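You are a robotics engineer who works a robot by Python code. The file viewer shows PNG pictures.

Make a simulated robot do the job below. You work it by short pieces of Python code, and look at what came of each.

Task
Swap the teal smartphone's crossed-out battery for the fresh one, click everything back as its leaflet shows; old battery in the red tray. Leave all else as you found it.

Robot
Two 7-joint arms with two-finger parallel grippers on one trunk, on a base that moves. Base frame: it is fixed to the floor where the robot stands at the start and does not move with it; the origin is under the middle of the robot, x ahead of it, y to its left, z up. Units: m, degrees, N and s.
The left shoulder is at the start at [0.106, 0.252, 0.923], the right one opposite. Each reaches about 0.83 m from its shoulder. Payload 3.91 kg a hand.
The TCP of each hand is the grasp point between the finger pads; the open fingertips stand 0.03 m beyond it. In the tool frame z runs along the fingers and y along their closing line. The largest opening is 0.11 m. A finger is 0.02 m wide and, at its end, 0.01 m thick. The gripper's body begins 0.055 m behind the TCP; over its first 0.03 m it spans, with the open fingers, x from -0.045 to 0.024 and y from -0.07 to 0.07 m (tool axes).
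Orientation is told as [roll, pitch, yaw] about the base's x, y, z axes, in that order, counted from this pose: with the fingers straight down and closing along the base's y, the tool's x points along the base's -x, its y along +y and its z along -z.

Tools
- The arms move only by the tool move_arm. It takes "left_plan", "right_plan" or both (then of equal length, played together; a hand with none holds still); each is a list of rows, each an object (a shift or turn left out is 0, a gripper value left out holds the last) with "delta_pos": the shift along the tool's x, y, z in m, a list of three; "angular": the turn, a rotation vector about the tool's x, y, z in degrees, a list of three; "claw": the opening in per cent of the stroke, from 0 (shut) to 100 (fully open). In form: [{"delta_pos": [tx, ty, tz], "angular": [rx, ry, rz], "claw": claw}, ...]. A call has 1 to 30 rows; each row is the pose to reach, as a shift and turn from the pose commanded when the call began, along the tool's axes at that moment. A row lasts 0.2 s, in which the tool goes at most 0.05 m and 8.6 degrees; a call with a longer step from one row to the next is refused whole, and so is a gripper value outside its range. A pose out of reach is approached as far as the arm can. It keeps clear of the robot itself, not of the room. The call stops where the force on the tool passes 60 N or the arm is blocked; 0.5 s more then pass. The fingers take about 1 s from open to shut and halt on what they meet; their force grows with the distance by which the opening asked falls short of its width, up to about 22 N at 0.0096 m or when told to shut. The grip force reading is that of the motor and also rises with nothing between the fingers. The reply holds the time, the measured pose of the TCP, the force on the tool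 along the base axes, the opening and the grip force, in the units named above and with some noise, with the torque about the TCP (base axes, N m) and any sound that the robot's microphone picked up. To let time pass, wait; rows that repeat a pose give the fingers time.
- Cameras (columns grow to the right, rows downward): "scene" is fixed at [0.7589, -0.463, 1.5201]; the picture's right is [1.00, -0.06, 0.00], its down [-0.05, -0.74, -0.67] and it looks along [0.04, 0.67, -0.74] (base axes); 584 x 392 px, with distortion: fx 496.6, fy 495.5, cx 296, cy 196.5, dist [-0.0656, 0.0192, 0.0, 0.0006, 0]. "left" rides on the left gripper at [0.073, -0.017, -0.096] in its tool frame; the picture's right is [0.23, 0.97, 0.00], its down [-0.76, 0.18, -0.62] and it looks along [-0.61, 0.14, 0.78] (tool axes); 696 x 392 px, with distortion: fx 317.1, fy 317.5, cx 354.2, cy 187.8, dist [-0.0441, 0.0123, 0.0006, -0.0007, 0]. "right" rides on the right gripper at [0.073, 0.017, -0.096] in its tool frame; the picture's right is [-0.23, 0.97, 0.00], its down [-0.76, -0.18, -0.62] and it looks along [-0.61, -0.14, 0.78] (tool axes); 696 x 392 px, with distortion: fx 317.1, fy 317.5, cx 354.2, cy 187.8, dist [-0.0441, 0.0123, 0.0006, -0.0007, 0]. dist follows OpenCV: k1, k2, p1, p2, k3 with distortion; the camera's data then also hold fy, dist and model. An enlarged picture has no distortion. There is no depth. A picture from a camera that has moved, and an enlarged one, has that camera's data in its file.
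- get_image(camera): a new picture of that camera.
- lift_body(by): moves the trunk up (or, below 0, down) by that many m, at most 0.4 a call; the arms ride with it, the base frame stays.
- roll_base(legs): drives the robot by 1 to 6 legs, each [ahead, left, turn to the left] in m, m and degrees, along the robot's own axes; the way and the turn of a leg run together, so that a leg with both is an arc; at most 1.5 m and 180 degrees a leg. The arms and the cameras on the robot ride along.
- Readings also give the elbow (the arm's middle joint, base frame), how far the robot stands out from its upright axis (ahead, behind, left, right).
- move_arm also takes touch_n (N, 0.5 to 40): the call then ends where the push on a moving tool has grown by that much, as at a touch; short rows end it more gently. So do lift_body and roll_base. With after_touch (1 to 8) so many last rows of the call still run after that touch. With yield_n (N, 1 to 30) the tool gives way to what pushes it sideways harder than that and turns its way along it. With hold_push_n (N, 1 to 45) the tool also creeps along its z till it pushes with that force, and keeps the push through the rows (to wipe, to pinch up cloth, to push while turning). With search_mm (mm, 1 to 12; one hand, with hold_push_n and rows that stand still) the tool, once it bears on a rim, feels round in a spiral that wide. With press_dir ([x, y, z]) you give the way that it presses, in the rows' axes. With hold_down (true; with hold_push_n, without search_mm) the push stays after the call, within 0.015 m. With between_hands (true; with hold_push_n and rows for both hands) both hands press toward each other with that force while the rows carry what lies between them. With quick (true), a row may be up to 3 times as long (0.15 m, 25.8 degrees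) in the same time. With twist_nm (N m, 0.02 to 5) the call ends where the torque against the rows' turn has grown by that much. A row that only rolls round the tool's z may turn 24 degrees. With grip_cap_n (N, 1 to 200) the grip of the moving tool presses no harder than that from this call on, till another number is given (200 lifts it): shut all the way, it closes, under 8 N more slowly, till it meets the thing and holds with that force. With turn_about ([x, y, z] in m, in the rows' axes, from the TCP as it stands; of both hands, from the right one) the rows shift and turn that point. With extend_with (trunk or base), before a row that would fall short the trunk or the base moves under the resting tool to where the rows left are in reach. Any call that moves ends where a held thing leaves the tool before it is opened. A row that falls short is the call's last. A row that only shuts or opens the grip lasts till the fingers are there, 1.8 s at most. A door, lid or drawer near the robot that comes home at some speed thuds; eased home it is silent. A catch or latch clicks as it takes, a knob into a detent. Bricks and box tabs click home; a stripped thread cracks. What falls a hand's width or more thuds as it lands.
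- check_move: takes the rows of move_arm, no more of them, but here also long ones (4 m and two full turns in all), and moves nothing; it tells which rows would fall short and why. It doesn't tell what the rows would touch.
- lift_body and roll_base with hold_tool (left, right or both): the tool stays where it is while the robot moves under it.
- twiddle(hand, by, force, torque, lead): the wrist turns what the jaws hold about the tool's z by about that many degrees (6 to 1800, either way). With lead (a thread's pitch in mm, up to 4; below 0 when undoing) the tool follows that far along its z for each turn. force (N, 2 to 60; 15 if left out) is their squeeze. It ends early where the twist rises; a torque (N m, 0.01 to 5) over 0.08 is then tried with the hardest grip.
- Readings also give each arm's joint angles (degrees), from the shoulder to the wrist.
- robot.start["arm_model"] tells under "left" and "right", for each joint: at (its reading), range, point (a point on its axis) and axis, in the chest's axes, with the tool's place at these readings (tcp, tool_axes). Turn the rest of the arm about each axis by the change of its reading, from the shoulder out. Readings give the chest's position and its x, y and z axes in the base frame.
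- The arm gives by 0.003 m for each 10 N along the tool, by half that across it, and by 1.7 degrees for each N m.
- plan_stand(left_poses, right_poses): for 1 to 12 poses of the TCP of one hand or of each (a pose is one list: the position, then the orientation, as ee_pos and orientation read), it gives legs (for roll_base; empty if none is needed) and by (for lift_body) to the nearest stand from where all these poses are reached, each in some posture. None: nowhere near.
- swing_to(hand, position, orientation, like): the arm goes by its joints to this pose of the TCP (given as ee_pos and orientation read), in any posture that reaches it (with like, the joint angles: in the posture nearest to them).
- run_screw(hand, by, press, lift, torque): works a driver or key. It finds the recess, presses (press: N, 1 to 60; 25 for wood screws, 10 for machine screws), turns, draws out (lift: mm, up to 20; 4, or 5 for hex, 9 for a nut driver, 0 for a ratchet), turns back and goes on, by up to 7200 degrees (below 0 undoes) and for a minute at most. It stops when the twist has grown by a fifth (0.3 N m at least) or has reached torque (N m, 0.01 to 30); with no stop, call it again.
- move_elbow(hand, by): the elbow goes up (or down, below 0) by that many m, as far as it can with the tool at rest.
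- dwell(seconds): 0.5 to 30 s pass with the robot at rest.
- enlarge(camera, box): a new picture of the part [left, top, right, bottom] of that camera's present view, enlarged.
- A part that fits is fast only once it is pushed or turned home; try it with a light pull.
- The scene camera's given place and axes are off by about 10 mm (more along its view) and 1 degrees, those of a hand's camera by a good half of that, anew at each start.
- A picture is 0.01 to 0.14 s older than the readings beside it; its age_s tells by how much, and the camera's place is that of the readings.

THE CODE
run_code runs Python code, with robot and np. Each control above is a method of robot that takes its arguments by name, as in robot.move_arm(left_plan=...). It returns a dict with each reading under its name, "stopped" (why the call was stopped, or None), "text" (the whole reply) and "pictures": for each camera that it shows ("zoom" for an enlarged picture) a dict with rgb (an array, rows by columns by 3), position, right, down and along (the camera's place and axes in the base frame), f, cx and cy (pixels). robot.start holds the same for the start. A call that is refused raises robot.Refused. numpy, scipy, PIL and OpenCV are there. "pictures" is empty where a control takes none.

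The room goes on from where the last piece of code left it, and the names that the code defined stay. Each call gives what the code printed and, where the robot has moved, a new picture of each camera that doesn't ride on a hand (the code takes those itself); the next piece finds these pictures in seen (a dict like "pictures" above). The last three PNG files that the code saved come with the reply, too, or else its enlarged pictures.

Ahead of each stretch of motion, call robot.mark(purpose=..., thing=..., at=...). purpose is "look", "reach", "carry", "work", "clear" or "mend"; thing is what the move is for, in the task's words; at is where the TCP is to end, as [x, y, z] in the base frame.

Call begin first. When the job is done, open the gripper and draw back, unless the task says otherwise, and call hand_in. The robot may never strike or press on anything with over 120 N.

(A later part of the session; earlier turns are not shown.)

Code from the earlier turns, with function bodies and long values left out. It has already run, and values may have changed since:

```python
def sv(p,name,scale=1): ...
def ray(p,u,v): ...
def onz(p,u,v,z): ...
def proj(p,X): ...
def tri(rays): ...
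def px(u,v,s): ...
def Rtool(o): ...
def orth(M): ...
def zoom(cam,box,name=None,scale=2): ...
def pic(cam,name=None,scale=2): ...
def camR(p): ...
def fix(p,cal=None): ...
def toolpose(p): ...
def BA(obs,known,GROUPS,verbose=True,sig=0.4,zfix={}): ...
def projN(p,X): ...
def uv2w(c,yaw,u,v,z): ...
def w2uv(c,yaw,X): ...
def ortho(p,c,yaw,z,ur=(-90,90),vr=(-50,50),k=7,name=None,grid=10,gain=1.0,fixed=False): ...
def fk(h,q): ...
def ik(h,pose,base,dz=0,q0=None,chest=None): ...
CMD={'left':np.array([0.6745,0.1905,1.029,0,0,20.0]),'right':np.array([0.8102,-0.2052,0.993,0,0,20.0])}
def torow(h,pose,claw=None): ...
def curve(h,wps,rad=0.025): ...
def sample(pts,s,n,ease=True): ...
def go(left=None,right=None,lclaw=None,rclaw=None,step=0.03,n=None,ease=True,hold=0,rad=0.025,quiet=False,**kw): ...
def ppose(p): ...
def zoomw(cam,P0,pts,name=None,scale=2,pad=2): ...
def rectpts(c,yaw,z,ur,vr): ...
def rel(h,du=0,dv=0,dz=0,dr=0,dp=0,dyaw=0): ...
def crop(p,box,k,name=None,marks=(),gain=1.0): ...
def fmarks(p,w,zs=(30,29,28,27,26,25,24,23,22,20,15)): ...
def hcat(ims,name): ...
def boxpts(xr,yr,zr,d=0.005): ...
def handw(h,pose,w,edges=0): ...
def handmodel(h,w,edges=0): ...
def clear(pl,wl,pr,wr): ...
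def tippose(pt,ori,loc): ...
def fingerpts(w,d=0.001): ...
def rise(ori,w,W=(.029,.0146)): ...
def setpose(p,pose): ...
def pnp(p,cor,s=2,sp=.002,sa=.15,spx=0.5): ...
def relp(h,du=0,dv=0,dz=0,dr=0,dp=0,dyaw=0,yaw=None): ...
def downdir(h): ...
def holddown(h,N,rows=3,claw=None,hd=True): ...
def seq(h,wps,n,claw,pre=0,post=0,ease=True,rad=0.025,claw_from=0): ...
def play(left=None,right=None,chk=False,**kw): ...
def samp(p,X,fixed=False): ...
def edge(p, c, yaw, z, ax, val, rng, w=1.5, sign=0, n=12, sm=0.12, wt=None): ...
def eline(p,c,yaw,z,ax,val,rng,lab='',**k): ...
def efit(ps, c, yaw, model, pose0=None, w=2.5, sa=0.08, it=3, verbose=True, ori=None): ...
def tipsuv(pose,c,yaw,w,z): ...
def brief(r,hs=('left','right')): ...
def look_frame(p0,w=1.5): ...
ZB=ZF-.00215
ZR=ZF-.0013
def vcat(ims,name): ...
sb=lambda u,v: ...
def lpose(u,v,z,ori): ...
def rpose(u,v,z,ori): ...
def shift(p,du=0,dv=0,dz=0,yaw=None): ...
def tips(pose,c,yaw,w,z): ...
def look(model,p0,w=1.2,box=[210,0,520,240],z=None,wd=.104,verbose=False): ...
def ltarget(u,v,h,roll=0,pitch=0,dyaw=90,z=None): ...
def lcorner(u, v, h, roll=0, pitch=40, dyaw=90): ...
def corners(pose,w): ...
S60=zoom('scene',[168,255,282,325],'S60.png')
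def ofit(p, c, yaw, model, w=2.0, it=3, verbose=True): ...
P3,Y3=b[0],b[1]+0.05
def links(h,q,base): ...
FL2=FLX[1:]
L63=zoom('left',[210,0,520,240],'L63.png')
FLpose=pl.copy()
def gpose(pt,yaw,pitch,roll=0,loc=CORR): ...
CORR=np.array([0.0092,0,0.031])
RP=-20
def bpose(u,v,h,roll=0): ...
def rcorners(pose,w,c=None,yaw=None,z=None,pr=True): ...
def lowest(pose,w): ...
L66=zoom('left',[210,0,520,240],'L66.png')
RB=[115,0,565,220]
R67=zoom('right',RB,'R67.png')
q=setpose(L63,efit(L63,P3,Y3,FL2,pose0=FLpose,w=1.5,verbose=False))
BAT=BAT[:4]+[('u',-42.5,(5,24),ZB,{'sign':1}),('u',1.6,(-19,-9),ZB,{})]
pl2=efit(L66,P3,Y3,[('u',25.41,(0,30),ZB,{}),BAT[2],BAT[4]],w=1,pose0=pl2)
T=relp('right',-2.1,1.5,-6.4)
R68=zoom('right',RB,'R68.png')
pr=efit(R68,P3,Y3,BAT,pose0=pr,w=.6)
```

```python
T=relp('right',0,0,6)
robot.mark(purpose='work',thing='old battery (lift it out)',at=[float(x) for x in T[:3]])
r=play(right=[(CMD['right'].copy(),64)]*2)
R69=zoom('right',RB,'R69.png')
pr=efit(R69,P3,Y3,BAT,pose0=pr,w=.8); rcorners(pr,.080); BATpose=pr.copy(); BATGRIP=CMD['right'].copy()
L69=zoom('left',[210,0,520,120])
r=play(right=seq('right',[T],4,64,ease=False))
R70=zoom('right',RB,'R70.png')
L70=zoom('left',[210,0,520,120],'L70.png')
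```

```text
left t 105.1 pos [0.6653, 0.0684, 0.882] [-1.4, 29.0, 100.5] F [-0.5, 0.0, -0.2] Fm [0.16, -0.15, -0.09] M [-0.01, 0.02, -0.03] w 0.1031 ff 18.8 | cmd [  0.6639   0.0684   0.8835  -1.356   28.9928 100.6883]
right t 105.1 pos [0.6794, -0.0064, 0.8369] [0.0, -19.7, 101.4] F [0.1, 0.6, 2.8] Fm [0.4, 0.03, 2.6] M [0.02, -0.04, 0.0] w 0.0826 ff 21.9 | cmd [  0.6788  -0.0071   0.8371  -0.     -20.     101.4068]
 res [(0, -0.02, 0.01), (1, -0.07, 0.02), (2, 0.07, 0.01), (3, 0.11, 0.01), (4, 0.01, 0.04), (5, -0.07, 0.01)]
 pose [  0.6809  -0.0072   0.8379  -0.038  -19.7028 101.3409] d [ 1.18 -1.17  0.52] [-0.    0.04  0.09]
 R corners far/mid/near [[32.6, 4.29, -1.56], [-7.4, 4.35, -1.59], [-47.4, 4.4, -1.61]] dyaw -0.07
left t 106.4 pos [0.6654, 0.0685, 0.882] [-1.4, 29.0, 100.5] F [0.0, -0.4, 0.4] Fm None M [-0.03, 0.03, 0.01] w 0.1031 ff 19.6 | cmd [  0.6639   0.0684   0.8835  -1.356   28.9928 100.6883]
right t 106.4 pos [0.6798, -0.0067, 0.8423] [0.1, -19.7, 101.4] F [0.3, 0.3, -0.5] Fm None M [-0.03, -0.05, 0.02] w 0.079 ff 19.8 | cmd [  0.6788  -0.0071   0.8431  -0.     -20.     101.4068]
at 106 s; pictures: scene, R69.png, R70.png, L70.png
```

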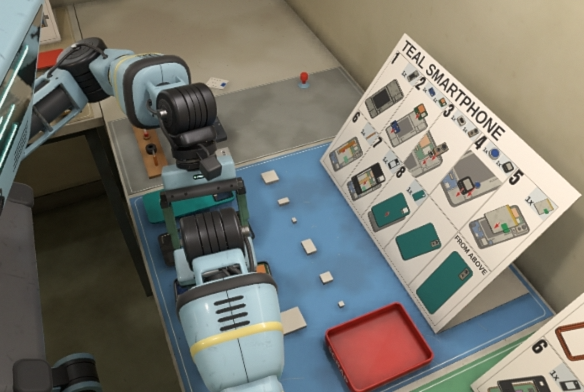

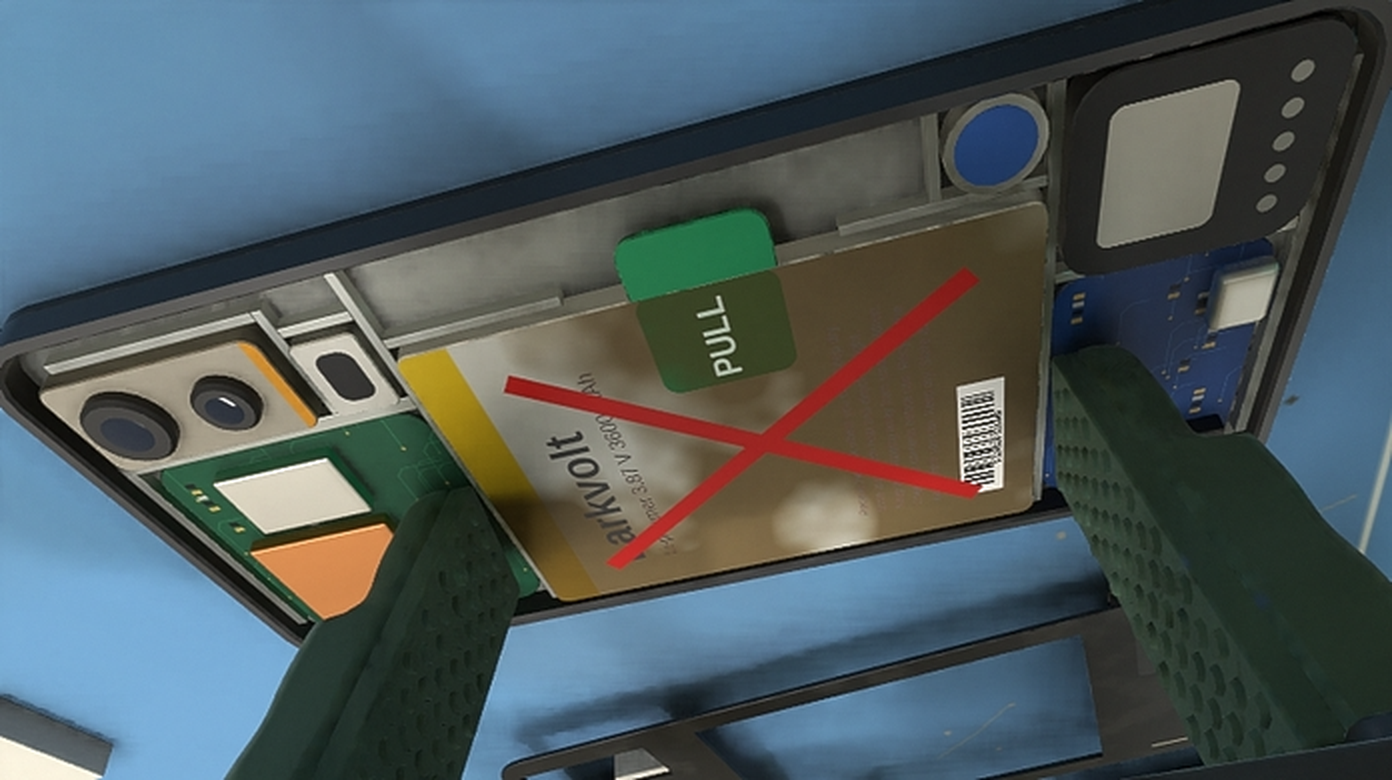

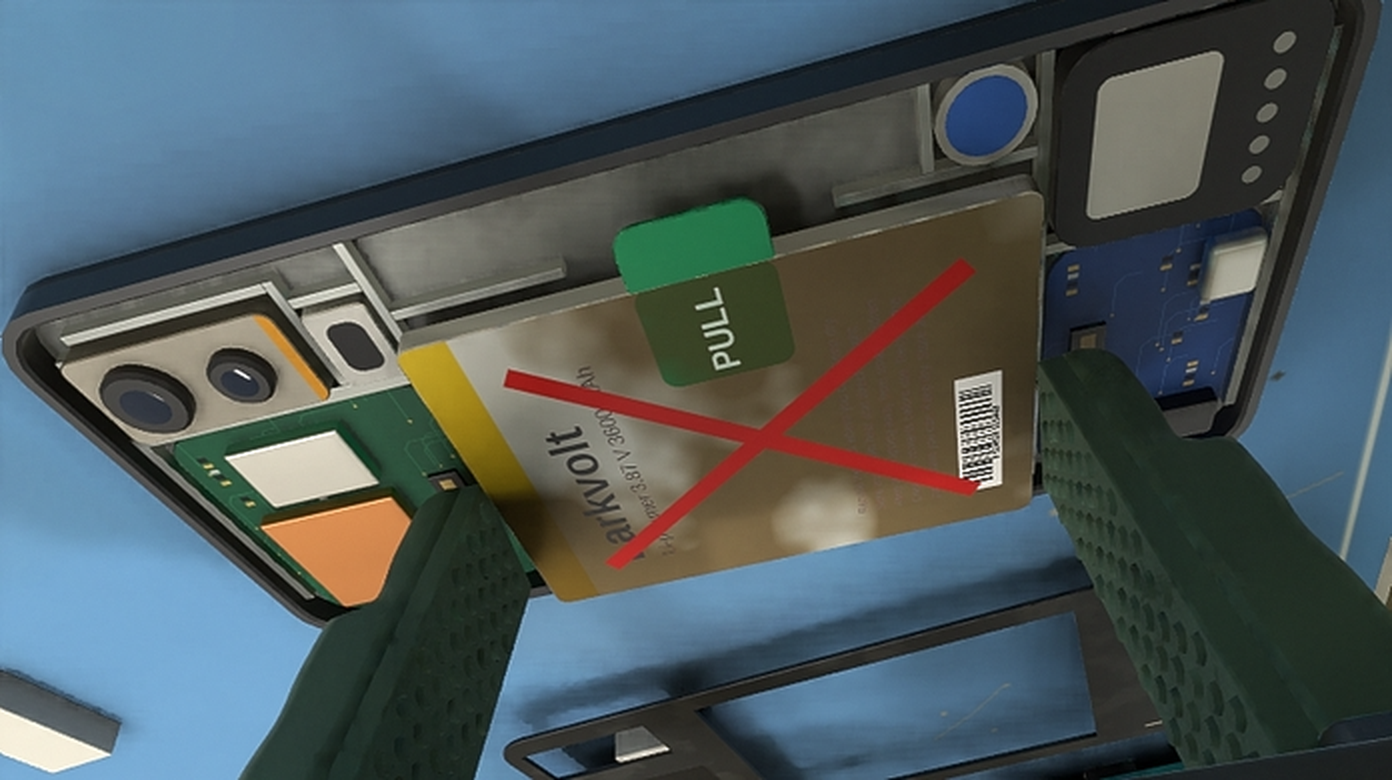

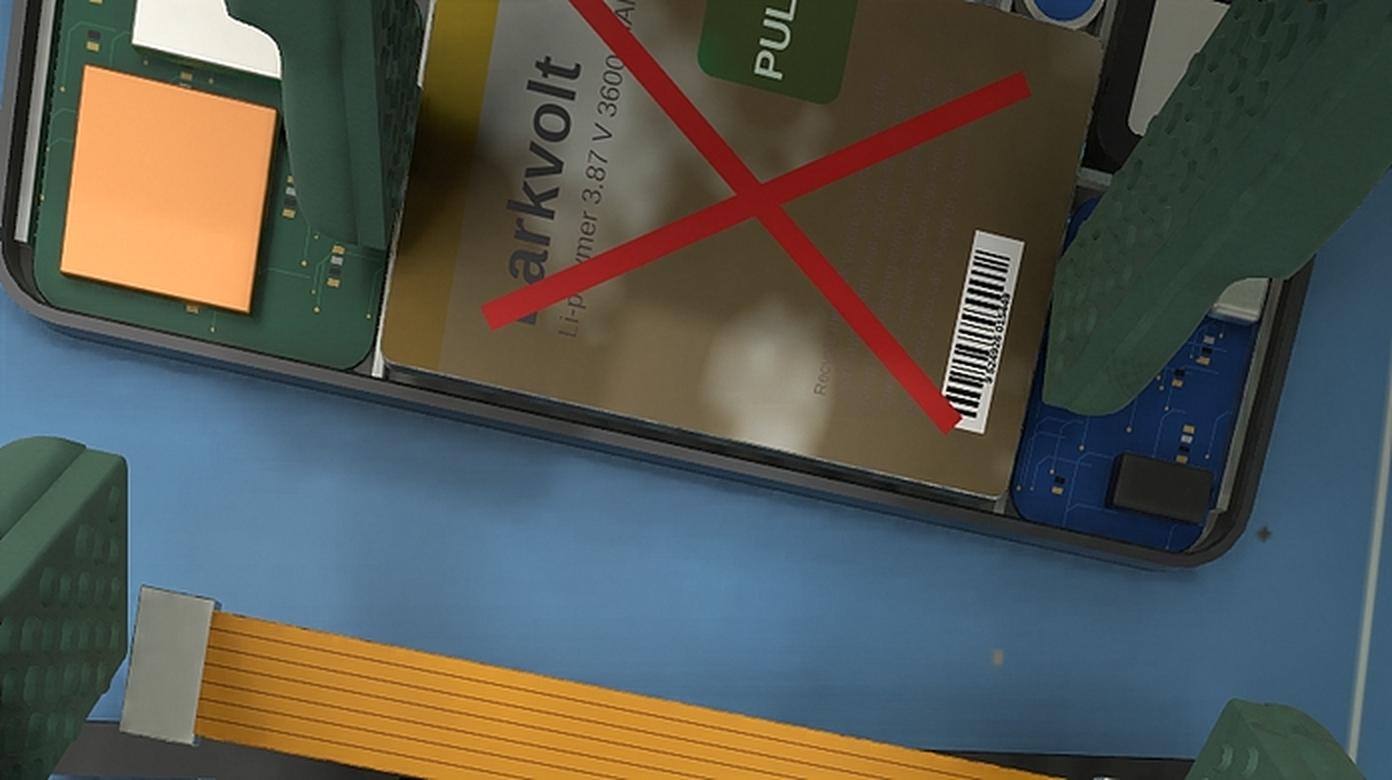

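```python
ph=efit(R70,P3,Y3,BAT,pose0=shift(pr,0,0,.8),w=1.0,sa=3); rcorners(ph,.079)
St=zoom('scene',[310,292,450,392])
I=ortho(St,(0.924,-0.124),20,0.82,(-100,100),(-90,90),4,'o.png',20)
```

```text
res [(0, 0.02, 0.01), (1, 0.01, 0.02), (2, -0.0, 0.03), (3, 0.06, 0.01), (4, -0.02, 0.02), (5, -0.09, 0.01)]
 pose [  0.6809  -0.0063   0.8389   0.4637 -18.0869 101.0785] d [ 1.11  0.35 -4.69] [ 0.31  1.62 -0.09]
 R corners far/mid/near [[31.97, 4.24, -0.95], [-7.53, 4.37, -0.65], [-47.03, 4.5, -0.34]] dyaw -0.33
at 106 s; pictures: o.png
```

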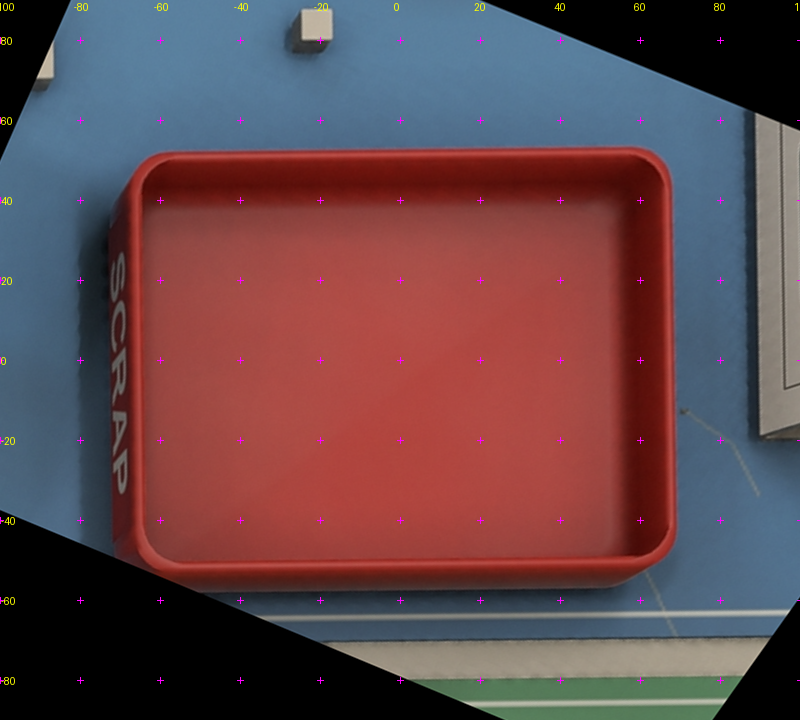

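```python
TT=gpose(uv2w((0.924,-0.124),20.5,0.0,0.001,0.8125),110.5,RP,0,CORR)
a=relp('right',2,-3,20); b_=TT.copy(); b_[2]=0.872
m=(a+b_)/2; m[2]=0.872
Rw=seq('right',[a,m,b_,TT],16,64,rad=.018)
print([(np.round(w2uv((0.924,-0.124),20.5,p)*1000).tolist(),round(float(p[2])-.0346,3)) for p,c in Rw])
robot.mark(purpose='carry',thing='old battery to the red tray',at=[float(x) for x in TT[:3]-[0,0,.005]])
r=play(right=Rw)
R71=zoom('right',RB,'R71.png')
S71=zoom('scene',[168,255,282,325],'S71.png')
```

```text
[([-188.0, 194.0], 0.817), ([-183.0, 188.0], 0.827), ([-172.0, 176.0], 0.83), ([-158.0, 162.0], 0.831), ([-143.0, 147.0], 0.833), ([-127.0, 130.0], 0.834), ([-110.0, 112.0], 0.836), ([-92.0, 94.0], 0.837), ([-74.0, 76.0], 0.837), ([-57.0, 58.0], 0.837), ([-41.0, 41.0], 0.837), ([-26.0, 26.0], 0.837), ([-12.0, 12.0], 0.837), ([-2.0, 1.0], 0.832), ([-0.0, -1.0], 0.819), ([-0.0, -1.0], 0.81)]
left t 110.0 pos [0.6642, 0.0678, 0.8828] [-1.4, 29.0, 100.5] F [0.3, 0.1, -0.4] Fm None M [-0.01, 0.0, 0.03] w 0.1031 ff 19.0 | cmd [  0.6639   0.0684   0.8835  -1.356   28.9928 100.6883]
right t 110.0 pos [0.9247, -0.1256, 0.8434] [0.1, -20.0, 110.6] F [0.3, -0.5, 0.0] Fm None M [0.0, 0.02, -0.05] w 0.079 ff 19.5 | cmd [  0.9243  -0.1249   0.8448   0.     -20.     110.5   ]
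at 110 s; pictures: scene, R71.png, S71.png
```

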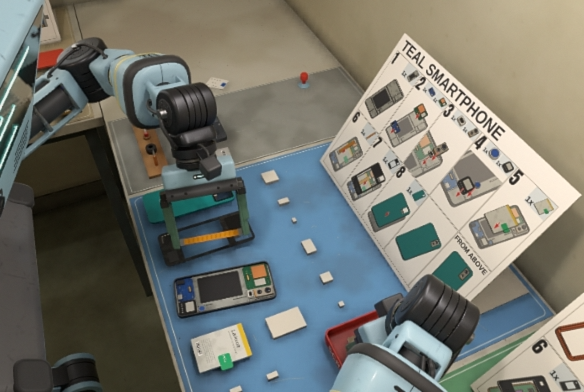

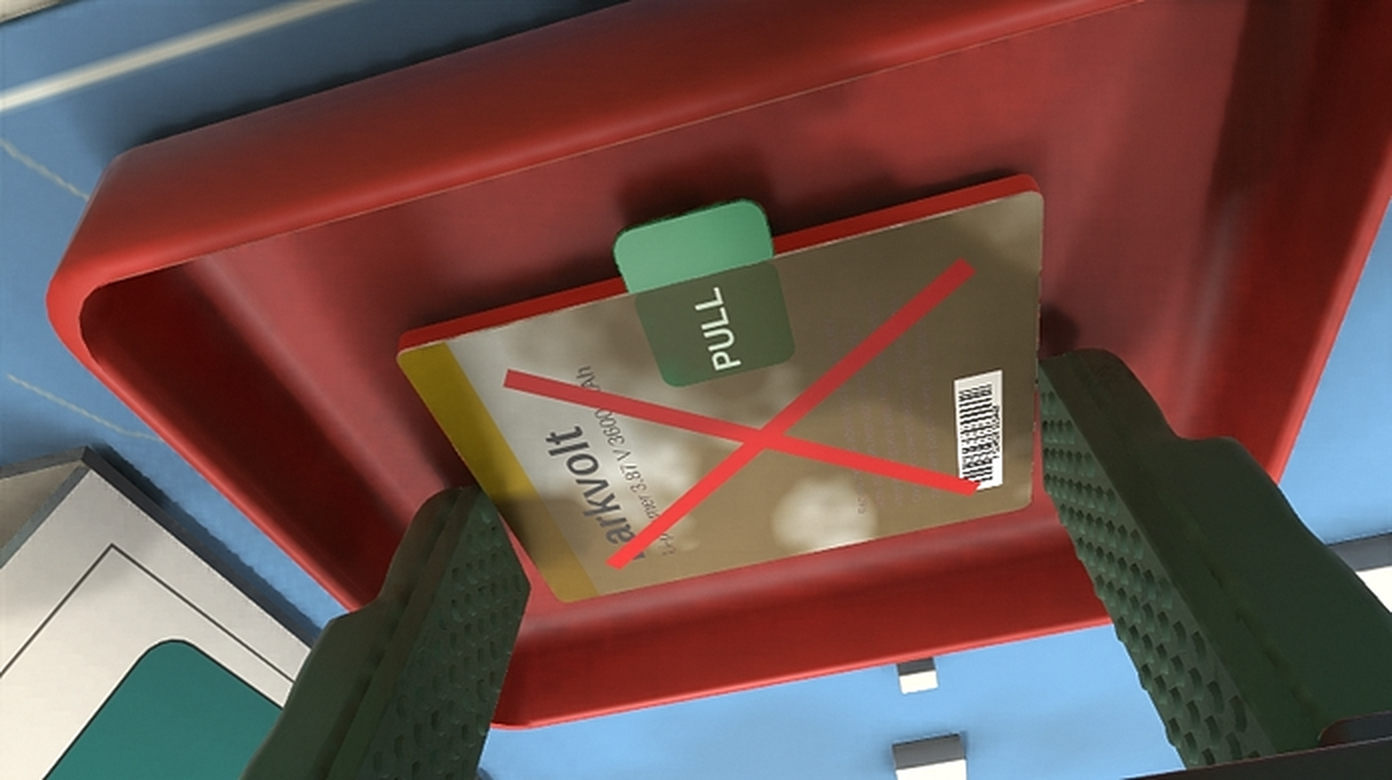

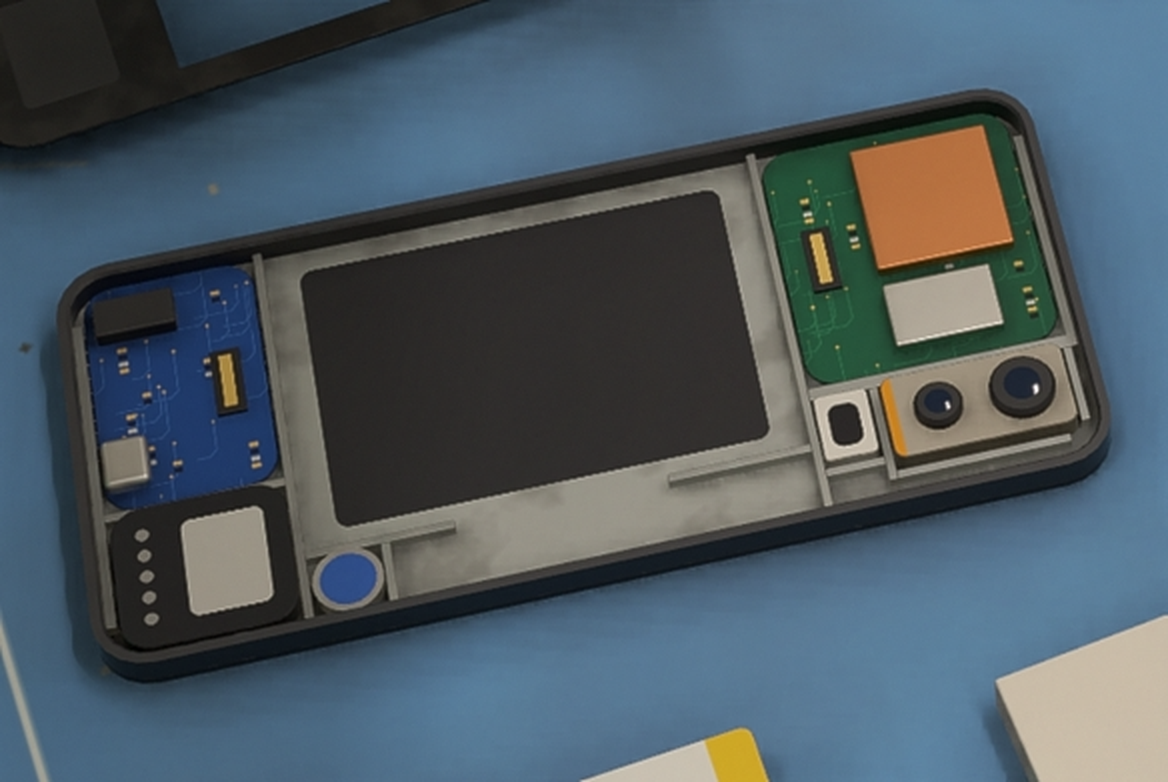

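```python
r=play(right=seq('right',[rel('right',dz=-8)],4,64,ease=False),touch_n=2.0)
R72=zoom('right',RB,'R72.png')
Sb=zoom('scene',[178,318,262,378])
FB0=np.mean([(0.7348,-0.1292),(0.6588,-0.1538),(0.6415,-0.1011),(0.717,-0.0764)],0); ZFB=0.8134
def atz(model,dz): return [(a,b,c,z+dz,o) for a,b,c,z,o in model]
BATF=atz(BAT,ZFB-ZB)
c0=uv2w(FB0,18,.0074,-.0063,0)[:2]
FBc,FBy=ofit(Sb,c0,18,BATF[:4]+BATF[5:],w=1.5)
FBc,FBy=ofit(Sb,FBc,FBy,BATF,w=.6)
vcat([ortho(Sb,FBc,FBy,ZFB,(-90,90),(-40,45),7,None,10),ortho(S71,P3,Y3,ZB-.0023,(-90,90),(-45,45),7,None,10)],'o.png')
```

```text
left t 111.2 pos [0.6641, 0.0678, 0.8825] [-1.4, 29.0, 100.5] F [0.4, 0.3, -0.5] Fm None M [-0.01, 0.01, -0.02] w 0.1031 ff 19.3 | cmd [  0.6639   0.0684   0.8835  -1.356   28.9928 100.6883]
right t 111.2 pos [0.9258, -0.125, 0.839] [0.0, -20.0, 110.7] F [0.5, -0.2, -0.1] Fm None M [0.02, 0.04, -0.01] w 0.079 ff 19.2 | cmd [  0.9258  -0.125    0.839    0.     -20.     110.7   ]
  >> ['stopped in row 4 (right hand): the force on the tool changed by as much as was asked; the commanded pose now l']
 res [(0, 0.01, 0.02), (1, 0.04, 0.01), (2, -0.04, 0.01), (3, 0.07, 0.01), (4, -0.09, 0.01)]
 pose [ 0.697  -0.1188] 18.15
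 res [(0, 0.01, 0.02), (1, 0.04, 0.01), (2, -0.04, 0.02), (3, 0.08, 0.01), (4, -0.02, 0.05), (5, -0.09, 0.01)]
 pose [ 0.6969 -0.1188] 18.16
at 111 s; pictures: scene, R72.png, o.png
```

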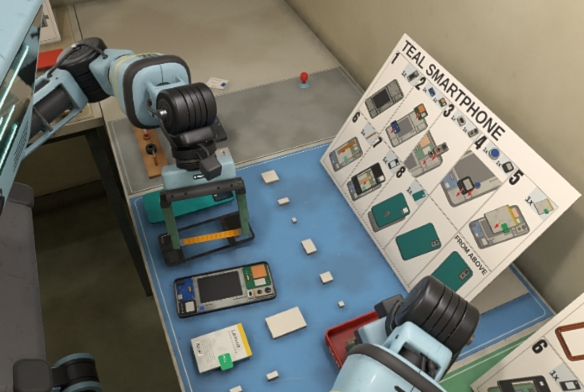

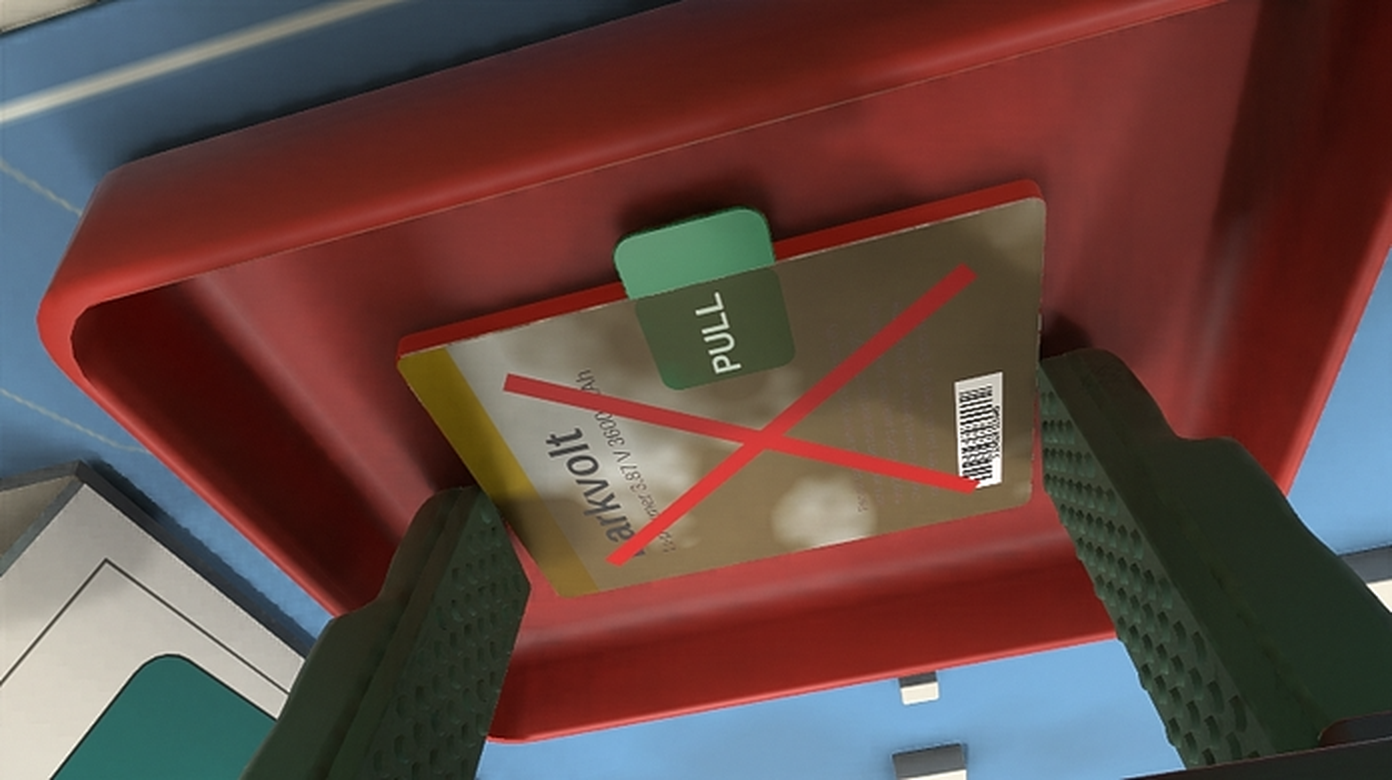

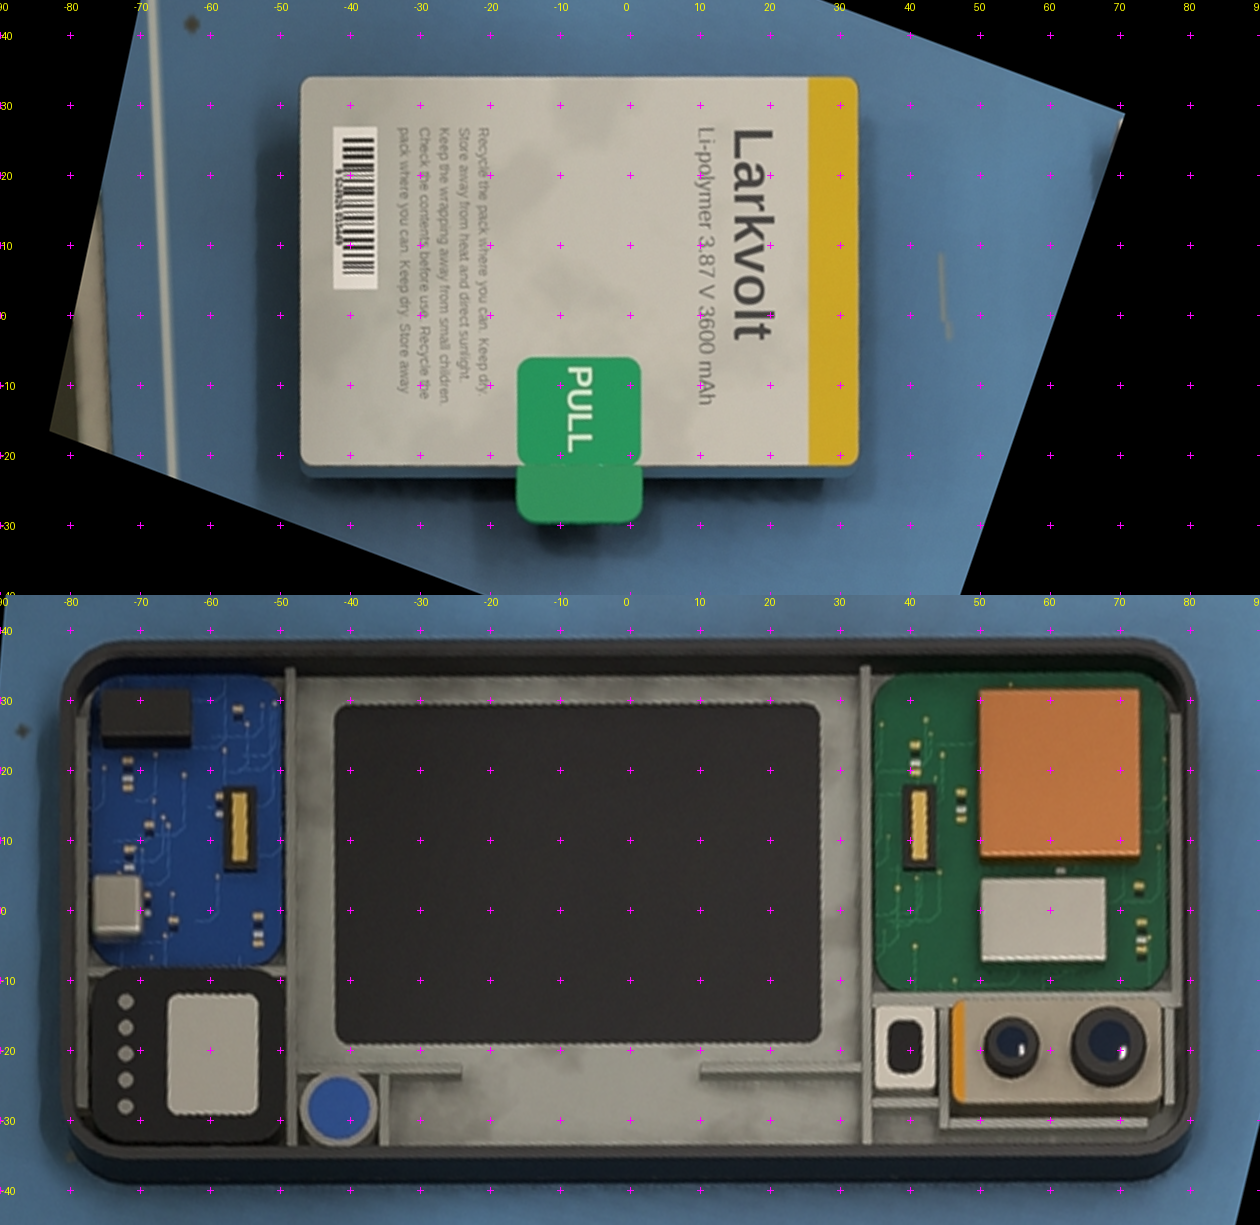

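```python
FT=gpose(uv2w(FBc,FBy,-.0074,.004,ZFB+.003),FBy+90,RP,0,CORR); FT[:3]-=[.0018,-.0003,0]
a=rel('right',dz=33); b_=FT.copy(); b_[2]+=.014
m=a*.6+b_*.4; m[2]=a[2]
robot.mark(purpose='clear',thing='old battery',at=[float(x) for x in a[:3]])
r=play(right=[(CMD['right'].copy(),78)])
robot.mark(purpose='reach',thing='fresh battery',at=[float(x) for x in FT[:3]])
Rw=seq('right',[a,m,b_,FT],12,78,rad=.018)
print([(np.round(w2uv((0.924,-0.124),20.5,p)*1000).tolist(),round(float(p[2])-.0335,3)) for p,c in Rw])
r=play(right=Rw)
R73=zoom('right',RB,'R73.png')
pr=efit(R73,FBc,FBy,BATF[:4],w=3.0,verbose=False); pr=efit(R73,FBc,FBy,BATF,pose0=pr,w=.6); rcorners(pr,.086,FBc,FBy,ZFB)
```

```text
left t 111.8 pos [0.6642, 0.0678, 0.8825] [-1.4, 29.0, 100.5] F [0.3, -0.2, -0.4] Fm [0.11, 0.24, -0.18] M [-0.04, 0.0, 0.01] w 0.1031 ff 19.0 | cmd [  0.6639   0.0684   0.8835  -1.356   28.9928 100.6883]
right t 111.8 pos [0.9258, -0.125, 0.839] [0.0, -20.0, 110.7] F [0.5, -0.7, 0.2] Fm [0.31, -0.23, 0.3] M [0.03, -0.04, 0.01] w 0.0859 ff 0.0 | cmd [  0.9258  -0.125    0.839    0.     -20.     110.7   ]
[([1.0, -2.0], 0.817), ([-2.0, -0.0], 0.834), ([-22.0, 8.0], 0.839), ([-47.0, 18.0], 0.839), ([-74.0, 29.0], 0.838), ([-102.0, 40.0], 0.837), ([-130.0, 51.0], 0.835), ([-157.0, 62.0], 0.834), ([-181.0, 72.0], 0.832), ([-202.0, 81.0], 0.83), ([-218.0, 87.0], 0.826), ([-220.0, 88.0], 0.815)]
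left t 114.5 pos [0.6644, 0.0676, 0.8824] [-1.4, 29.0, 100.5] F [0.7, -0.7, -0.1] Fm None M [0.0, -0.01, 0.0] w 0.1031 ff 18.7 | cmd [  0.6639   0.0684   0.8835  -1.356   28.9928 100.6883]
right t 114.5 pos [0.687, -0.1177, 0.8482] [0.0, -20.0, 107.7] F [0.3, 1.0, 0.6] Fm None M [0.0, 0.02, -0.02] w 0.0859 ff 0.0 | cmd [  0.6875  -0.1189   0.8487   0.     -20.     108.1642]
 res [(0, -0.02, 0.01), (1, -0.08, 0.02), (2, 0.08, 0.03), (3, 0.13, 0.01), (4, 0.0, 0.03), (5, -0.05, 0.0)]
 pose [  0.6886  -0.1184   0.8504   0.0202 -19.9564 107.6533] d [ 1.16 -1.29  2.3 ] [-0.01  0.03  0.05]
 R corners far/mid/near [[35.22, 4.53, 4.66], [-7.78, 4.91, 4.67], [-50.78, 5.29, 4.69]] dyaw -0.51
at 115 s; pictures: scene, R73.png
```

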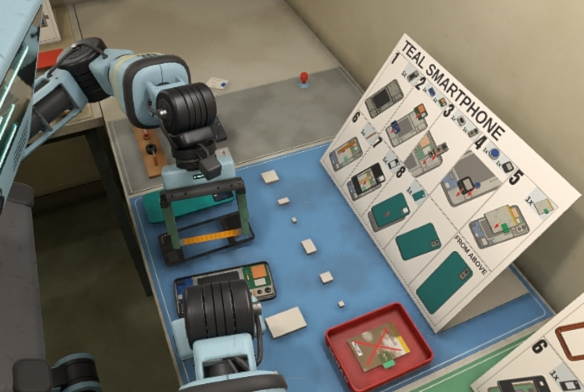

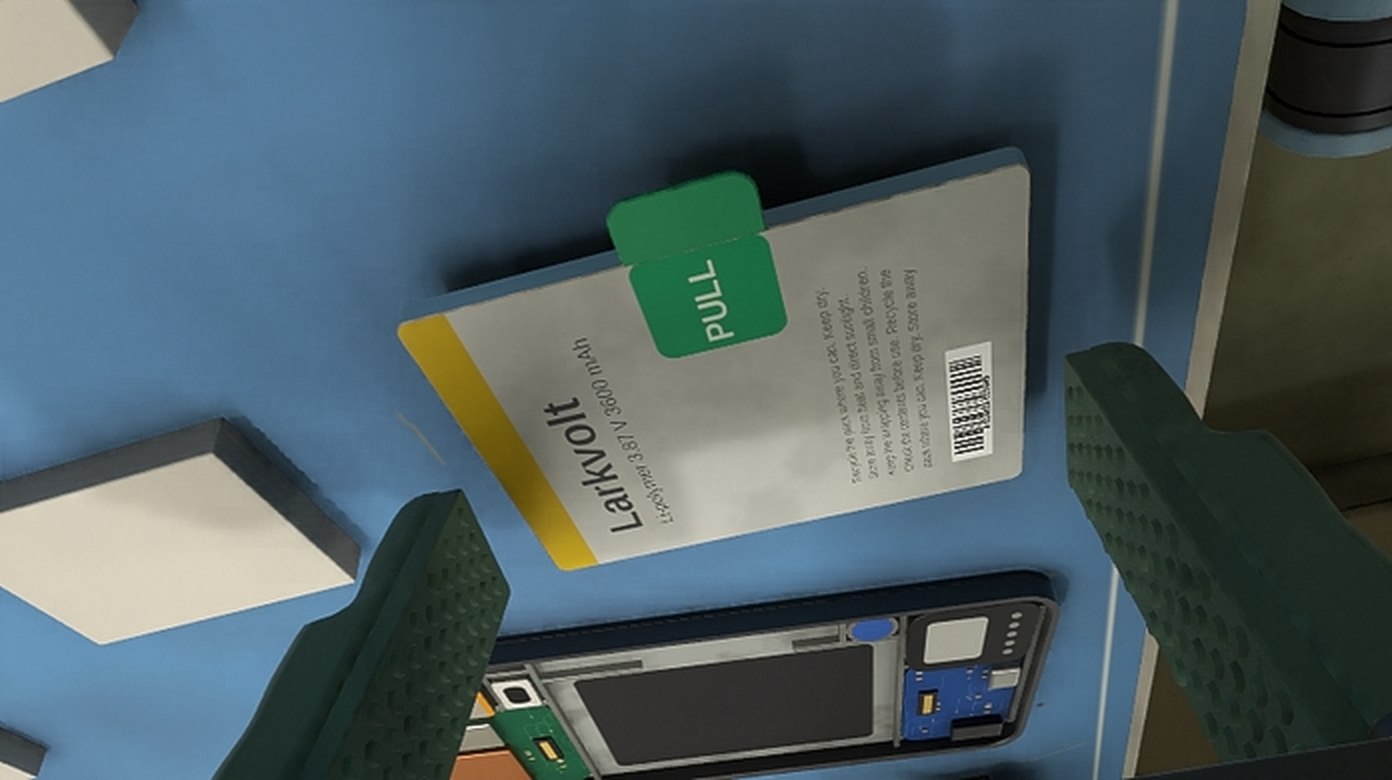

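```python
T=relp('right',0.3,-0.7,-5.7,dyaw=0.4,yaw=FBy)
r=play(right=seq('right',[T],3,78))
R74=zoom('right',RB)
pr=efit(R74,FBc,FBy,BATF[:4],pose0=shift(pr,0,-.7,-5.6),w=2.0,verbose=False); pr=efit(R74,FBc,FBy,BATF,pose0=pr,w=.6); o=rcorners(pr,.086,FBc,FBy,ZFB)
if -1.45<o[1,2]<-0.5:
    r=play(right=[(CMD['right'].copy(),64)]*2)
    R75=zoom('right',RB,'R75.png')
    pr=efit(R75,FBc,FBy,BATF,pose0=pr,w=1.0); o=rcorners(pr,.079,FBc,FBy,ZFB)
```

```text
left t 115.4 pos [0.6642, 0.0678, 0.8825] [-1.4, 29.0, 100.5] F [0.2, 0.6, 0.9] Fm None M [-0.03, 0.03, 0.01] w 0.1031 ff 18.9 | cmd [  0.6639   0.0684   0.8835  -1.356   28.9928 100.6883]
right t 115.4 pos [0.6877, -0.1176, 0.843] [-0.1, -20.0, 108.2] F [0.4, 0.5, -0.2] Fm None M [0.03, 0.02, -0.02] w 0.0859 ff 0.1 | cmd [  0.688   -0.1195   0.843    0.     -20.     108.5642]
 res [(0, -0.02, 0.01), (1, -0.06, 0.02), (2, 0.06, 0.02), (3, 0.14, 0.01), (4, 0.01, 0.07), (5, -0.05, 0.0)]
 pose [  0.6893  -0.1192   0.8444  -0.0122 -19.9475 108.1826] d [ 2.3  -1.07  1.4 ] [-0.01  0.03  0.02]
 R corners far/mid/near [[35.68, 4.01, -1.23], [-7.32, 4.0, -1.24], [-50.32, 3.99, -1.24]] dyaw 0.02
left t 116.2 pos [0.6641, 0.0678, 0.8825] [-1.4, 29.0, 100.5] F [0.2, 0.3, 0.1] Fm [-0.14, -0.17, -0.24] M [-0.02, 0.01, -0.03] w 0.1031 ff 19.4 | cmd [  0.6639   0.0684   0.8835  -1.356   28.9928 100.6883]
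right t 116.2 pos [0.6877, -0.1177, 0.843] [0.0, -20.0, 108.2] F [-0.1, -0.7, -0.4] Fm [0.07, 0.04, -0.18] M [0.0, 0.04, -0.02] w 0.0789 ff 19.8 | cmd [  0.688   -0.1195   0.843    0.     -20.     108.5642]
 res [(0, -0.02, 0.01), (1, -0.06, 0.01), (2, 0.07, 0.02), (3, 0.09, 0.01), (4, 0.02, 0.05), (5, -0.09, 0.0)]
 pose [  0.6892  -0.1193   0.8444   0.0105 -19.9481 108.172 ] d [ 2.16 -1.14  1.36] [-0.    0.04  0.02]
 R corners far/mid/near [[31.97, 3.89, -1.28], [-7.53, 3.88, -1.27], [-47.03, 3.87, -1.26]] dyaw 0.01
at 116 s; pictures: scene, R75.png
```

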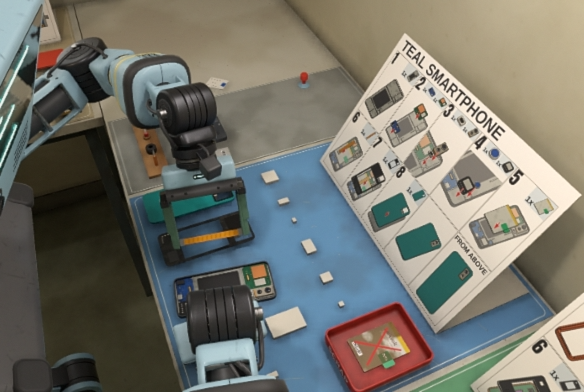

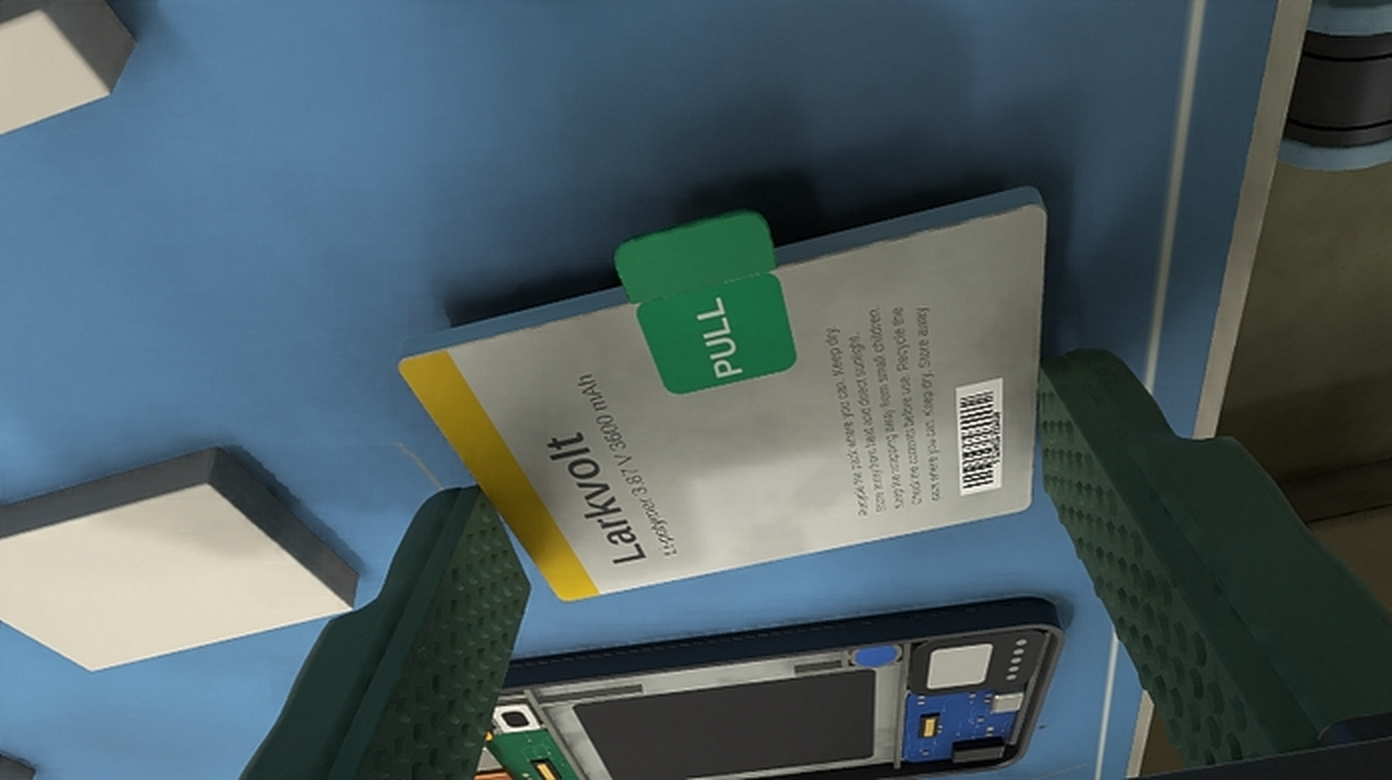

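```python
FBpose=pr.copy()
T=shift(BATGRIP,-0.1,-0.75,0.3+7.0)
a=rel('right',dz=11); b_=shift(T,0,0,8)
robot.mark(purpose='carry',thing='fresh battery into the phone',at=[float(x) for x in BATGRIP[:3]])
r=play(right=seq('right',[a,b_,T],8,64,rad=.008))
R76=zoom('right',RB,'R76.png')
L76=zoom('left',[210,0,520,120],'L76.png')
def learn(p,c,yaw,model,w=.8):
    out=[]
    for ax,val,rng,z,op in model:
        e=eline(p,c,yaw,z,ax,val,rng,f'{val}',w=w,**op)
        if e is not None: out.append((ax,round(float(e[0]),2),rng,z,op))
    return out
q69=setpose(R69,BATpose)
vcat([ortho(q69,P3,Y3,ZR,(-90,90),(-45,45),7,None,10,1.6),ortho(q69,P3,Y3,ZB-.0023,(-90,90),(-45,0),7,None,10)],'o.png')
```

```text
left t 118.2 pos [0.6643, 0.0677, 0.8824] [-1.4, 29.0, 100.5] F [-0.1, -0.6, -0.2] Fm None M [-0.02, 0.02, 0.03] w 0.1031 ff 18.7 | cmd [  0.6639   0.0684   0.8835  -1.356   28.9928 100.6883]
right t 118.2 pos [0.678, -0.0075, 0.8448] [0.3, -19.8, 101.4] F [0.0, 0.0, -0.7] Fm None M [0.0, -0.01, 0.0] w 0.0789 ff 19.9 | cmd [  0.6789  -0.0079   0.8444  -0.     -20.     101.4068]
at 118 s; pictures: scene, R76.png, L76.png, o.png
```

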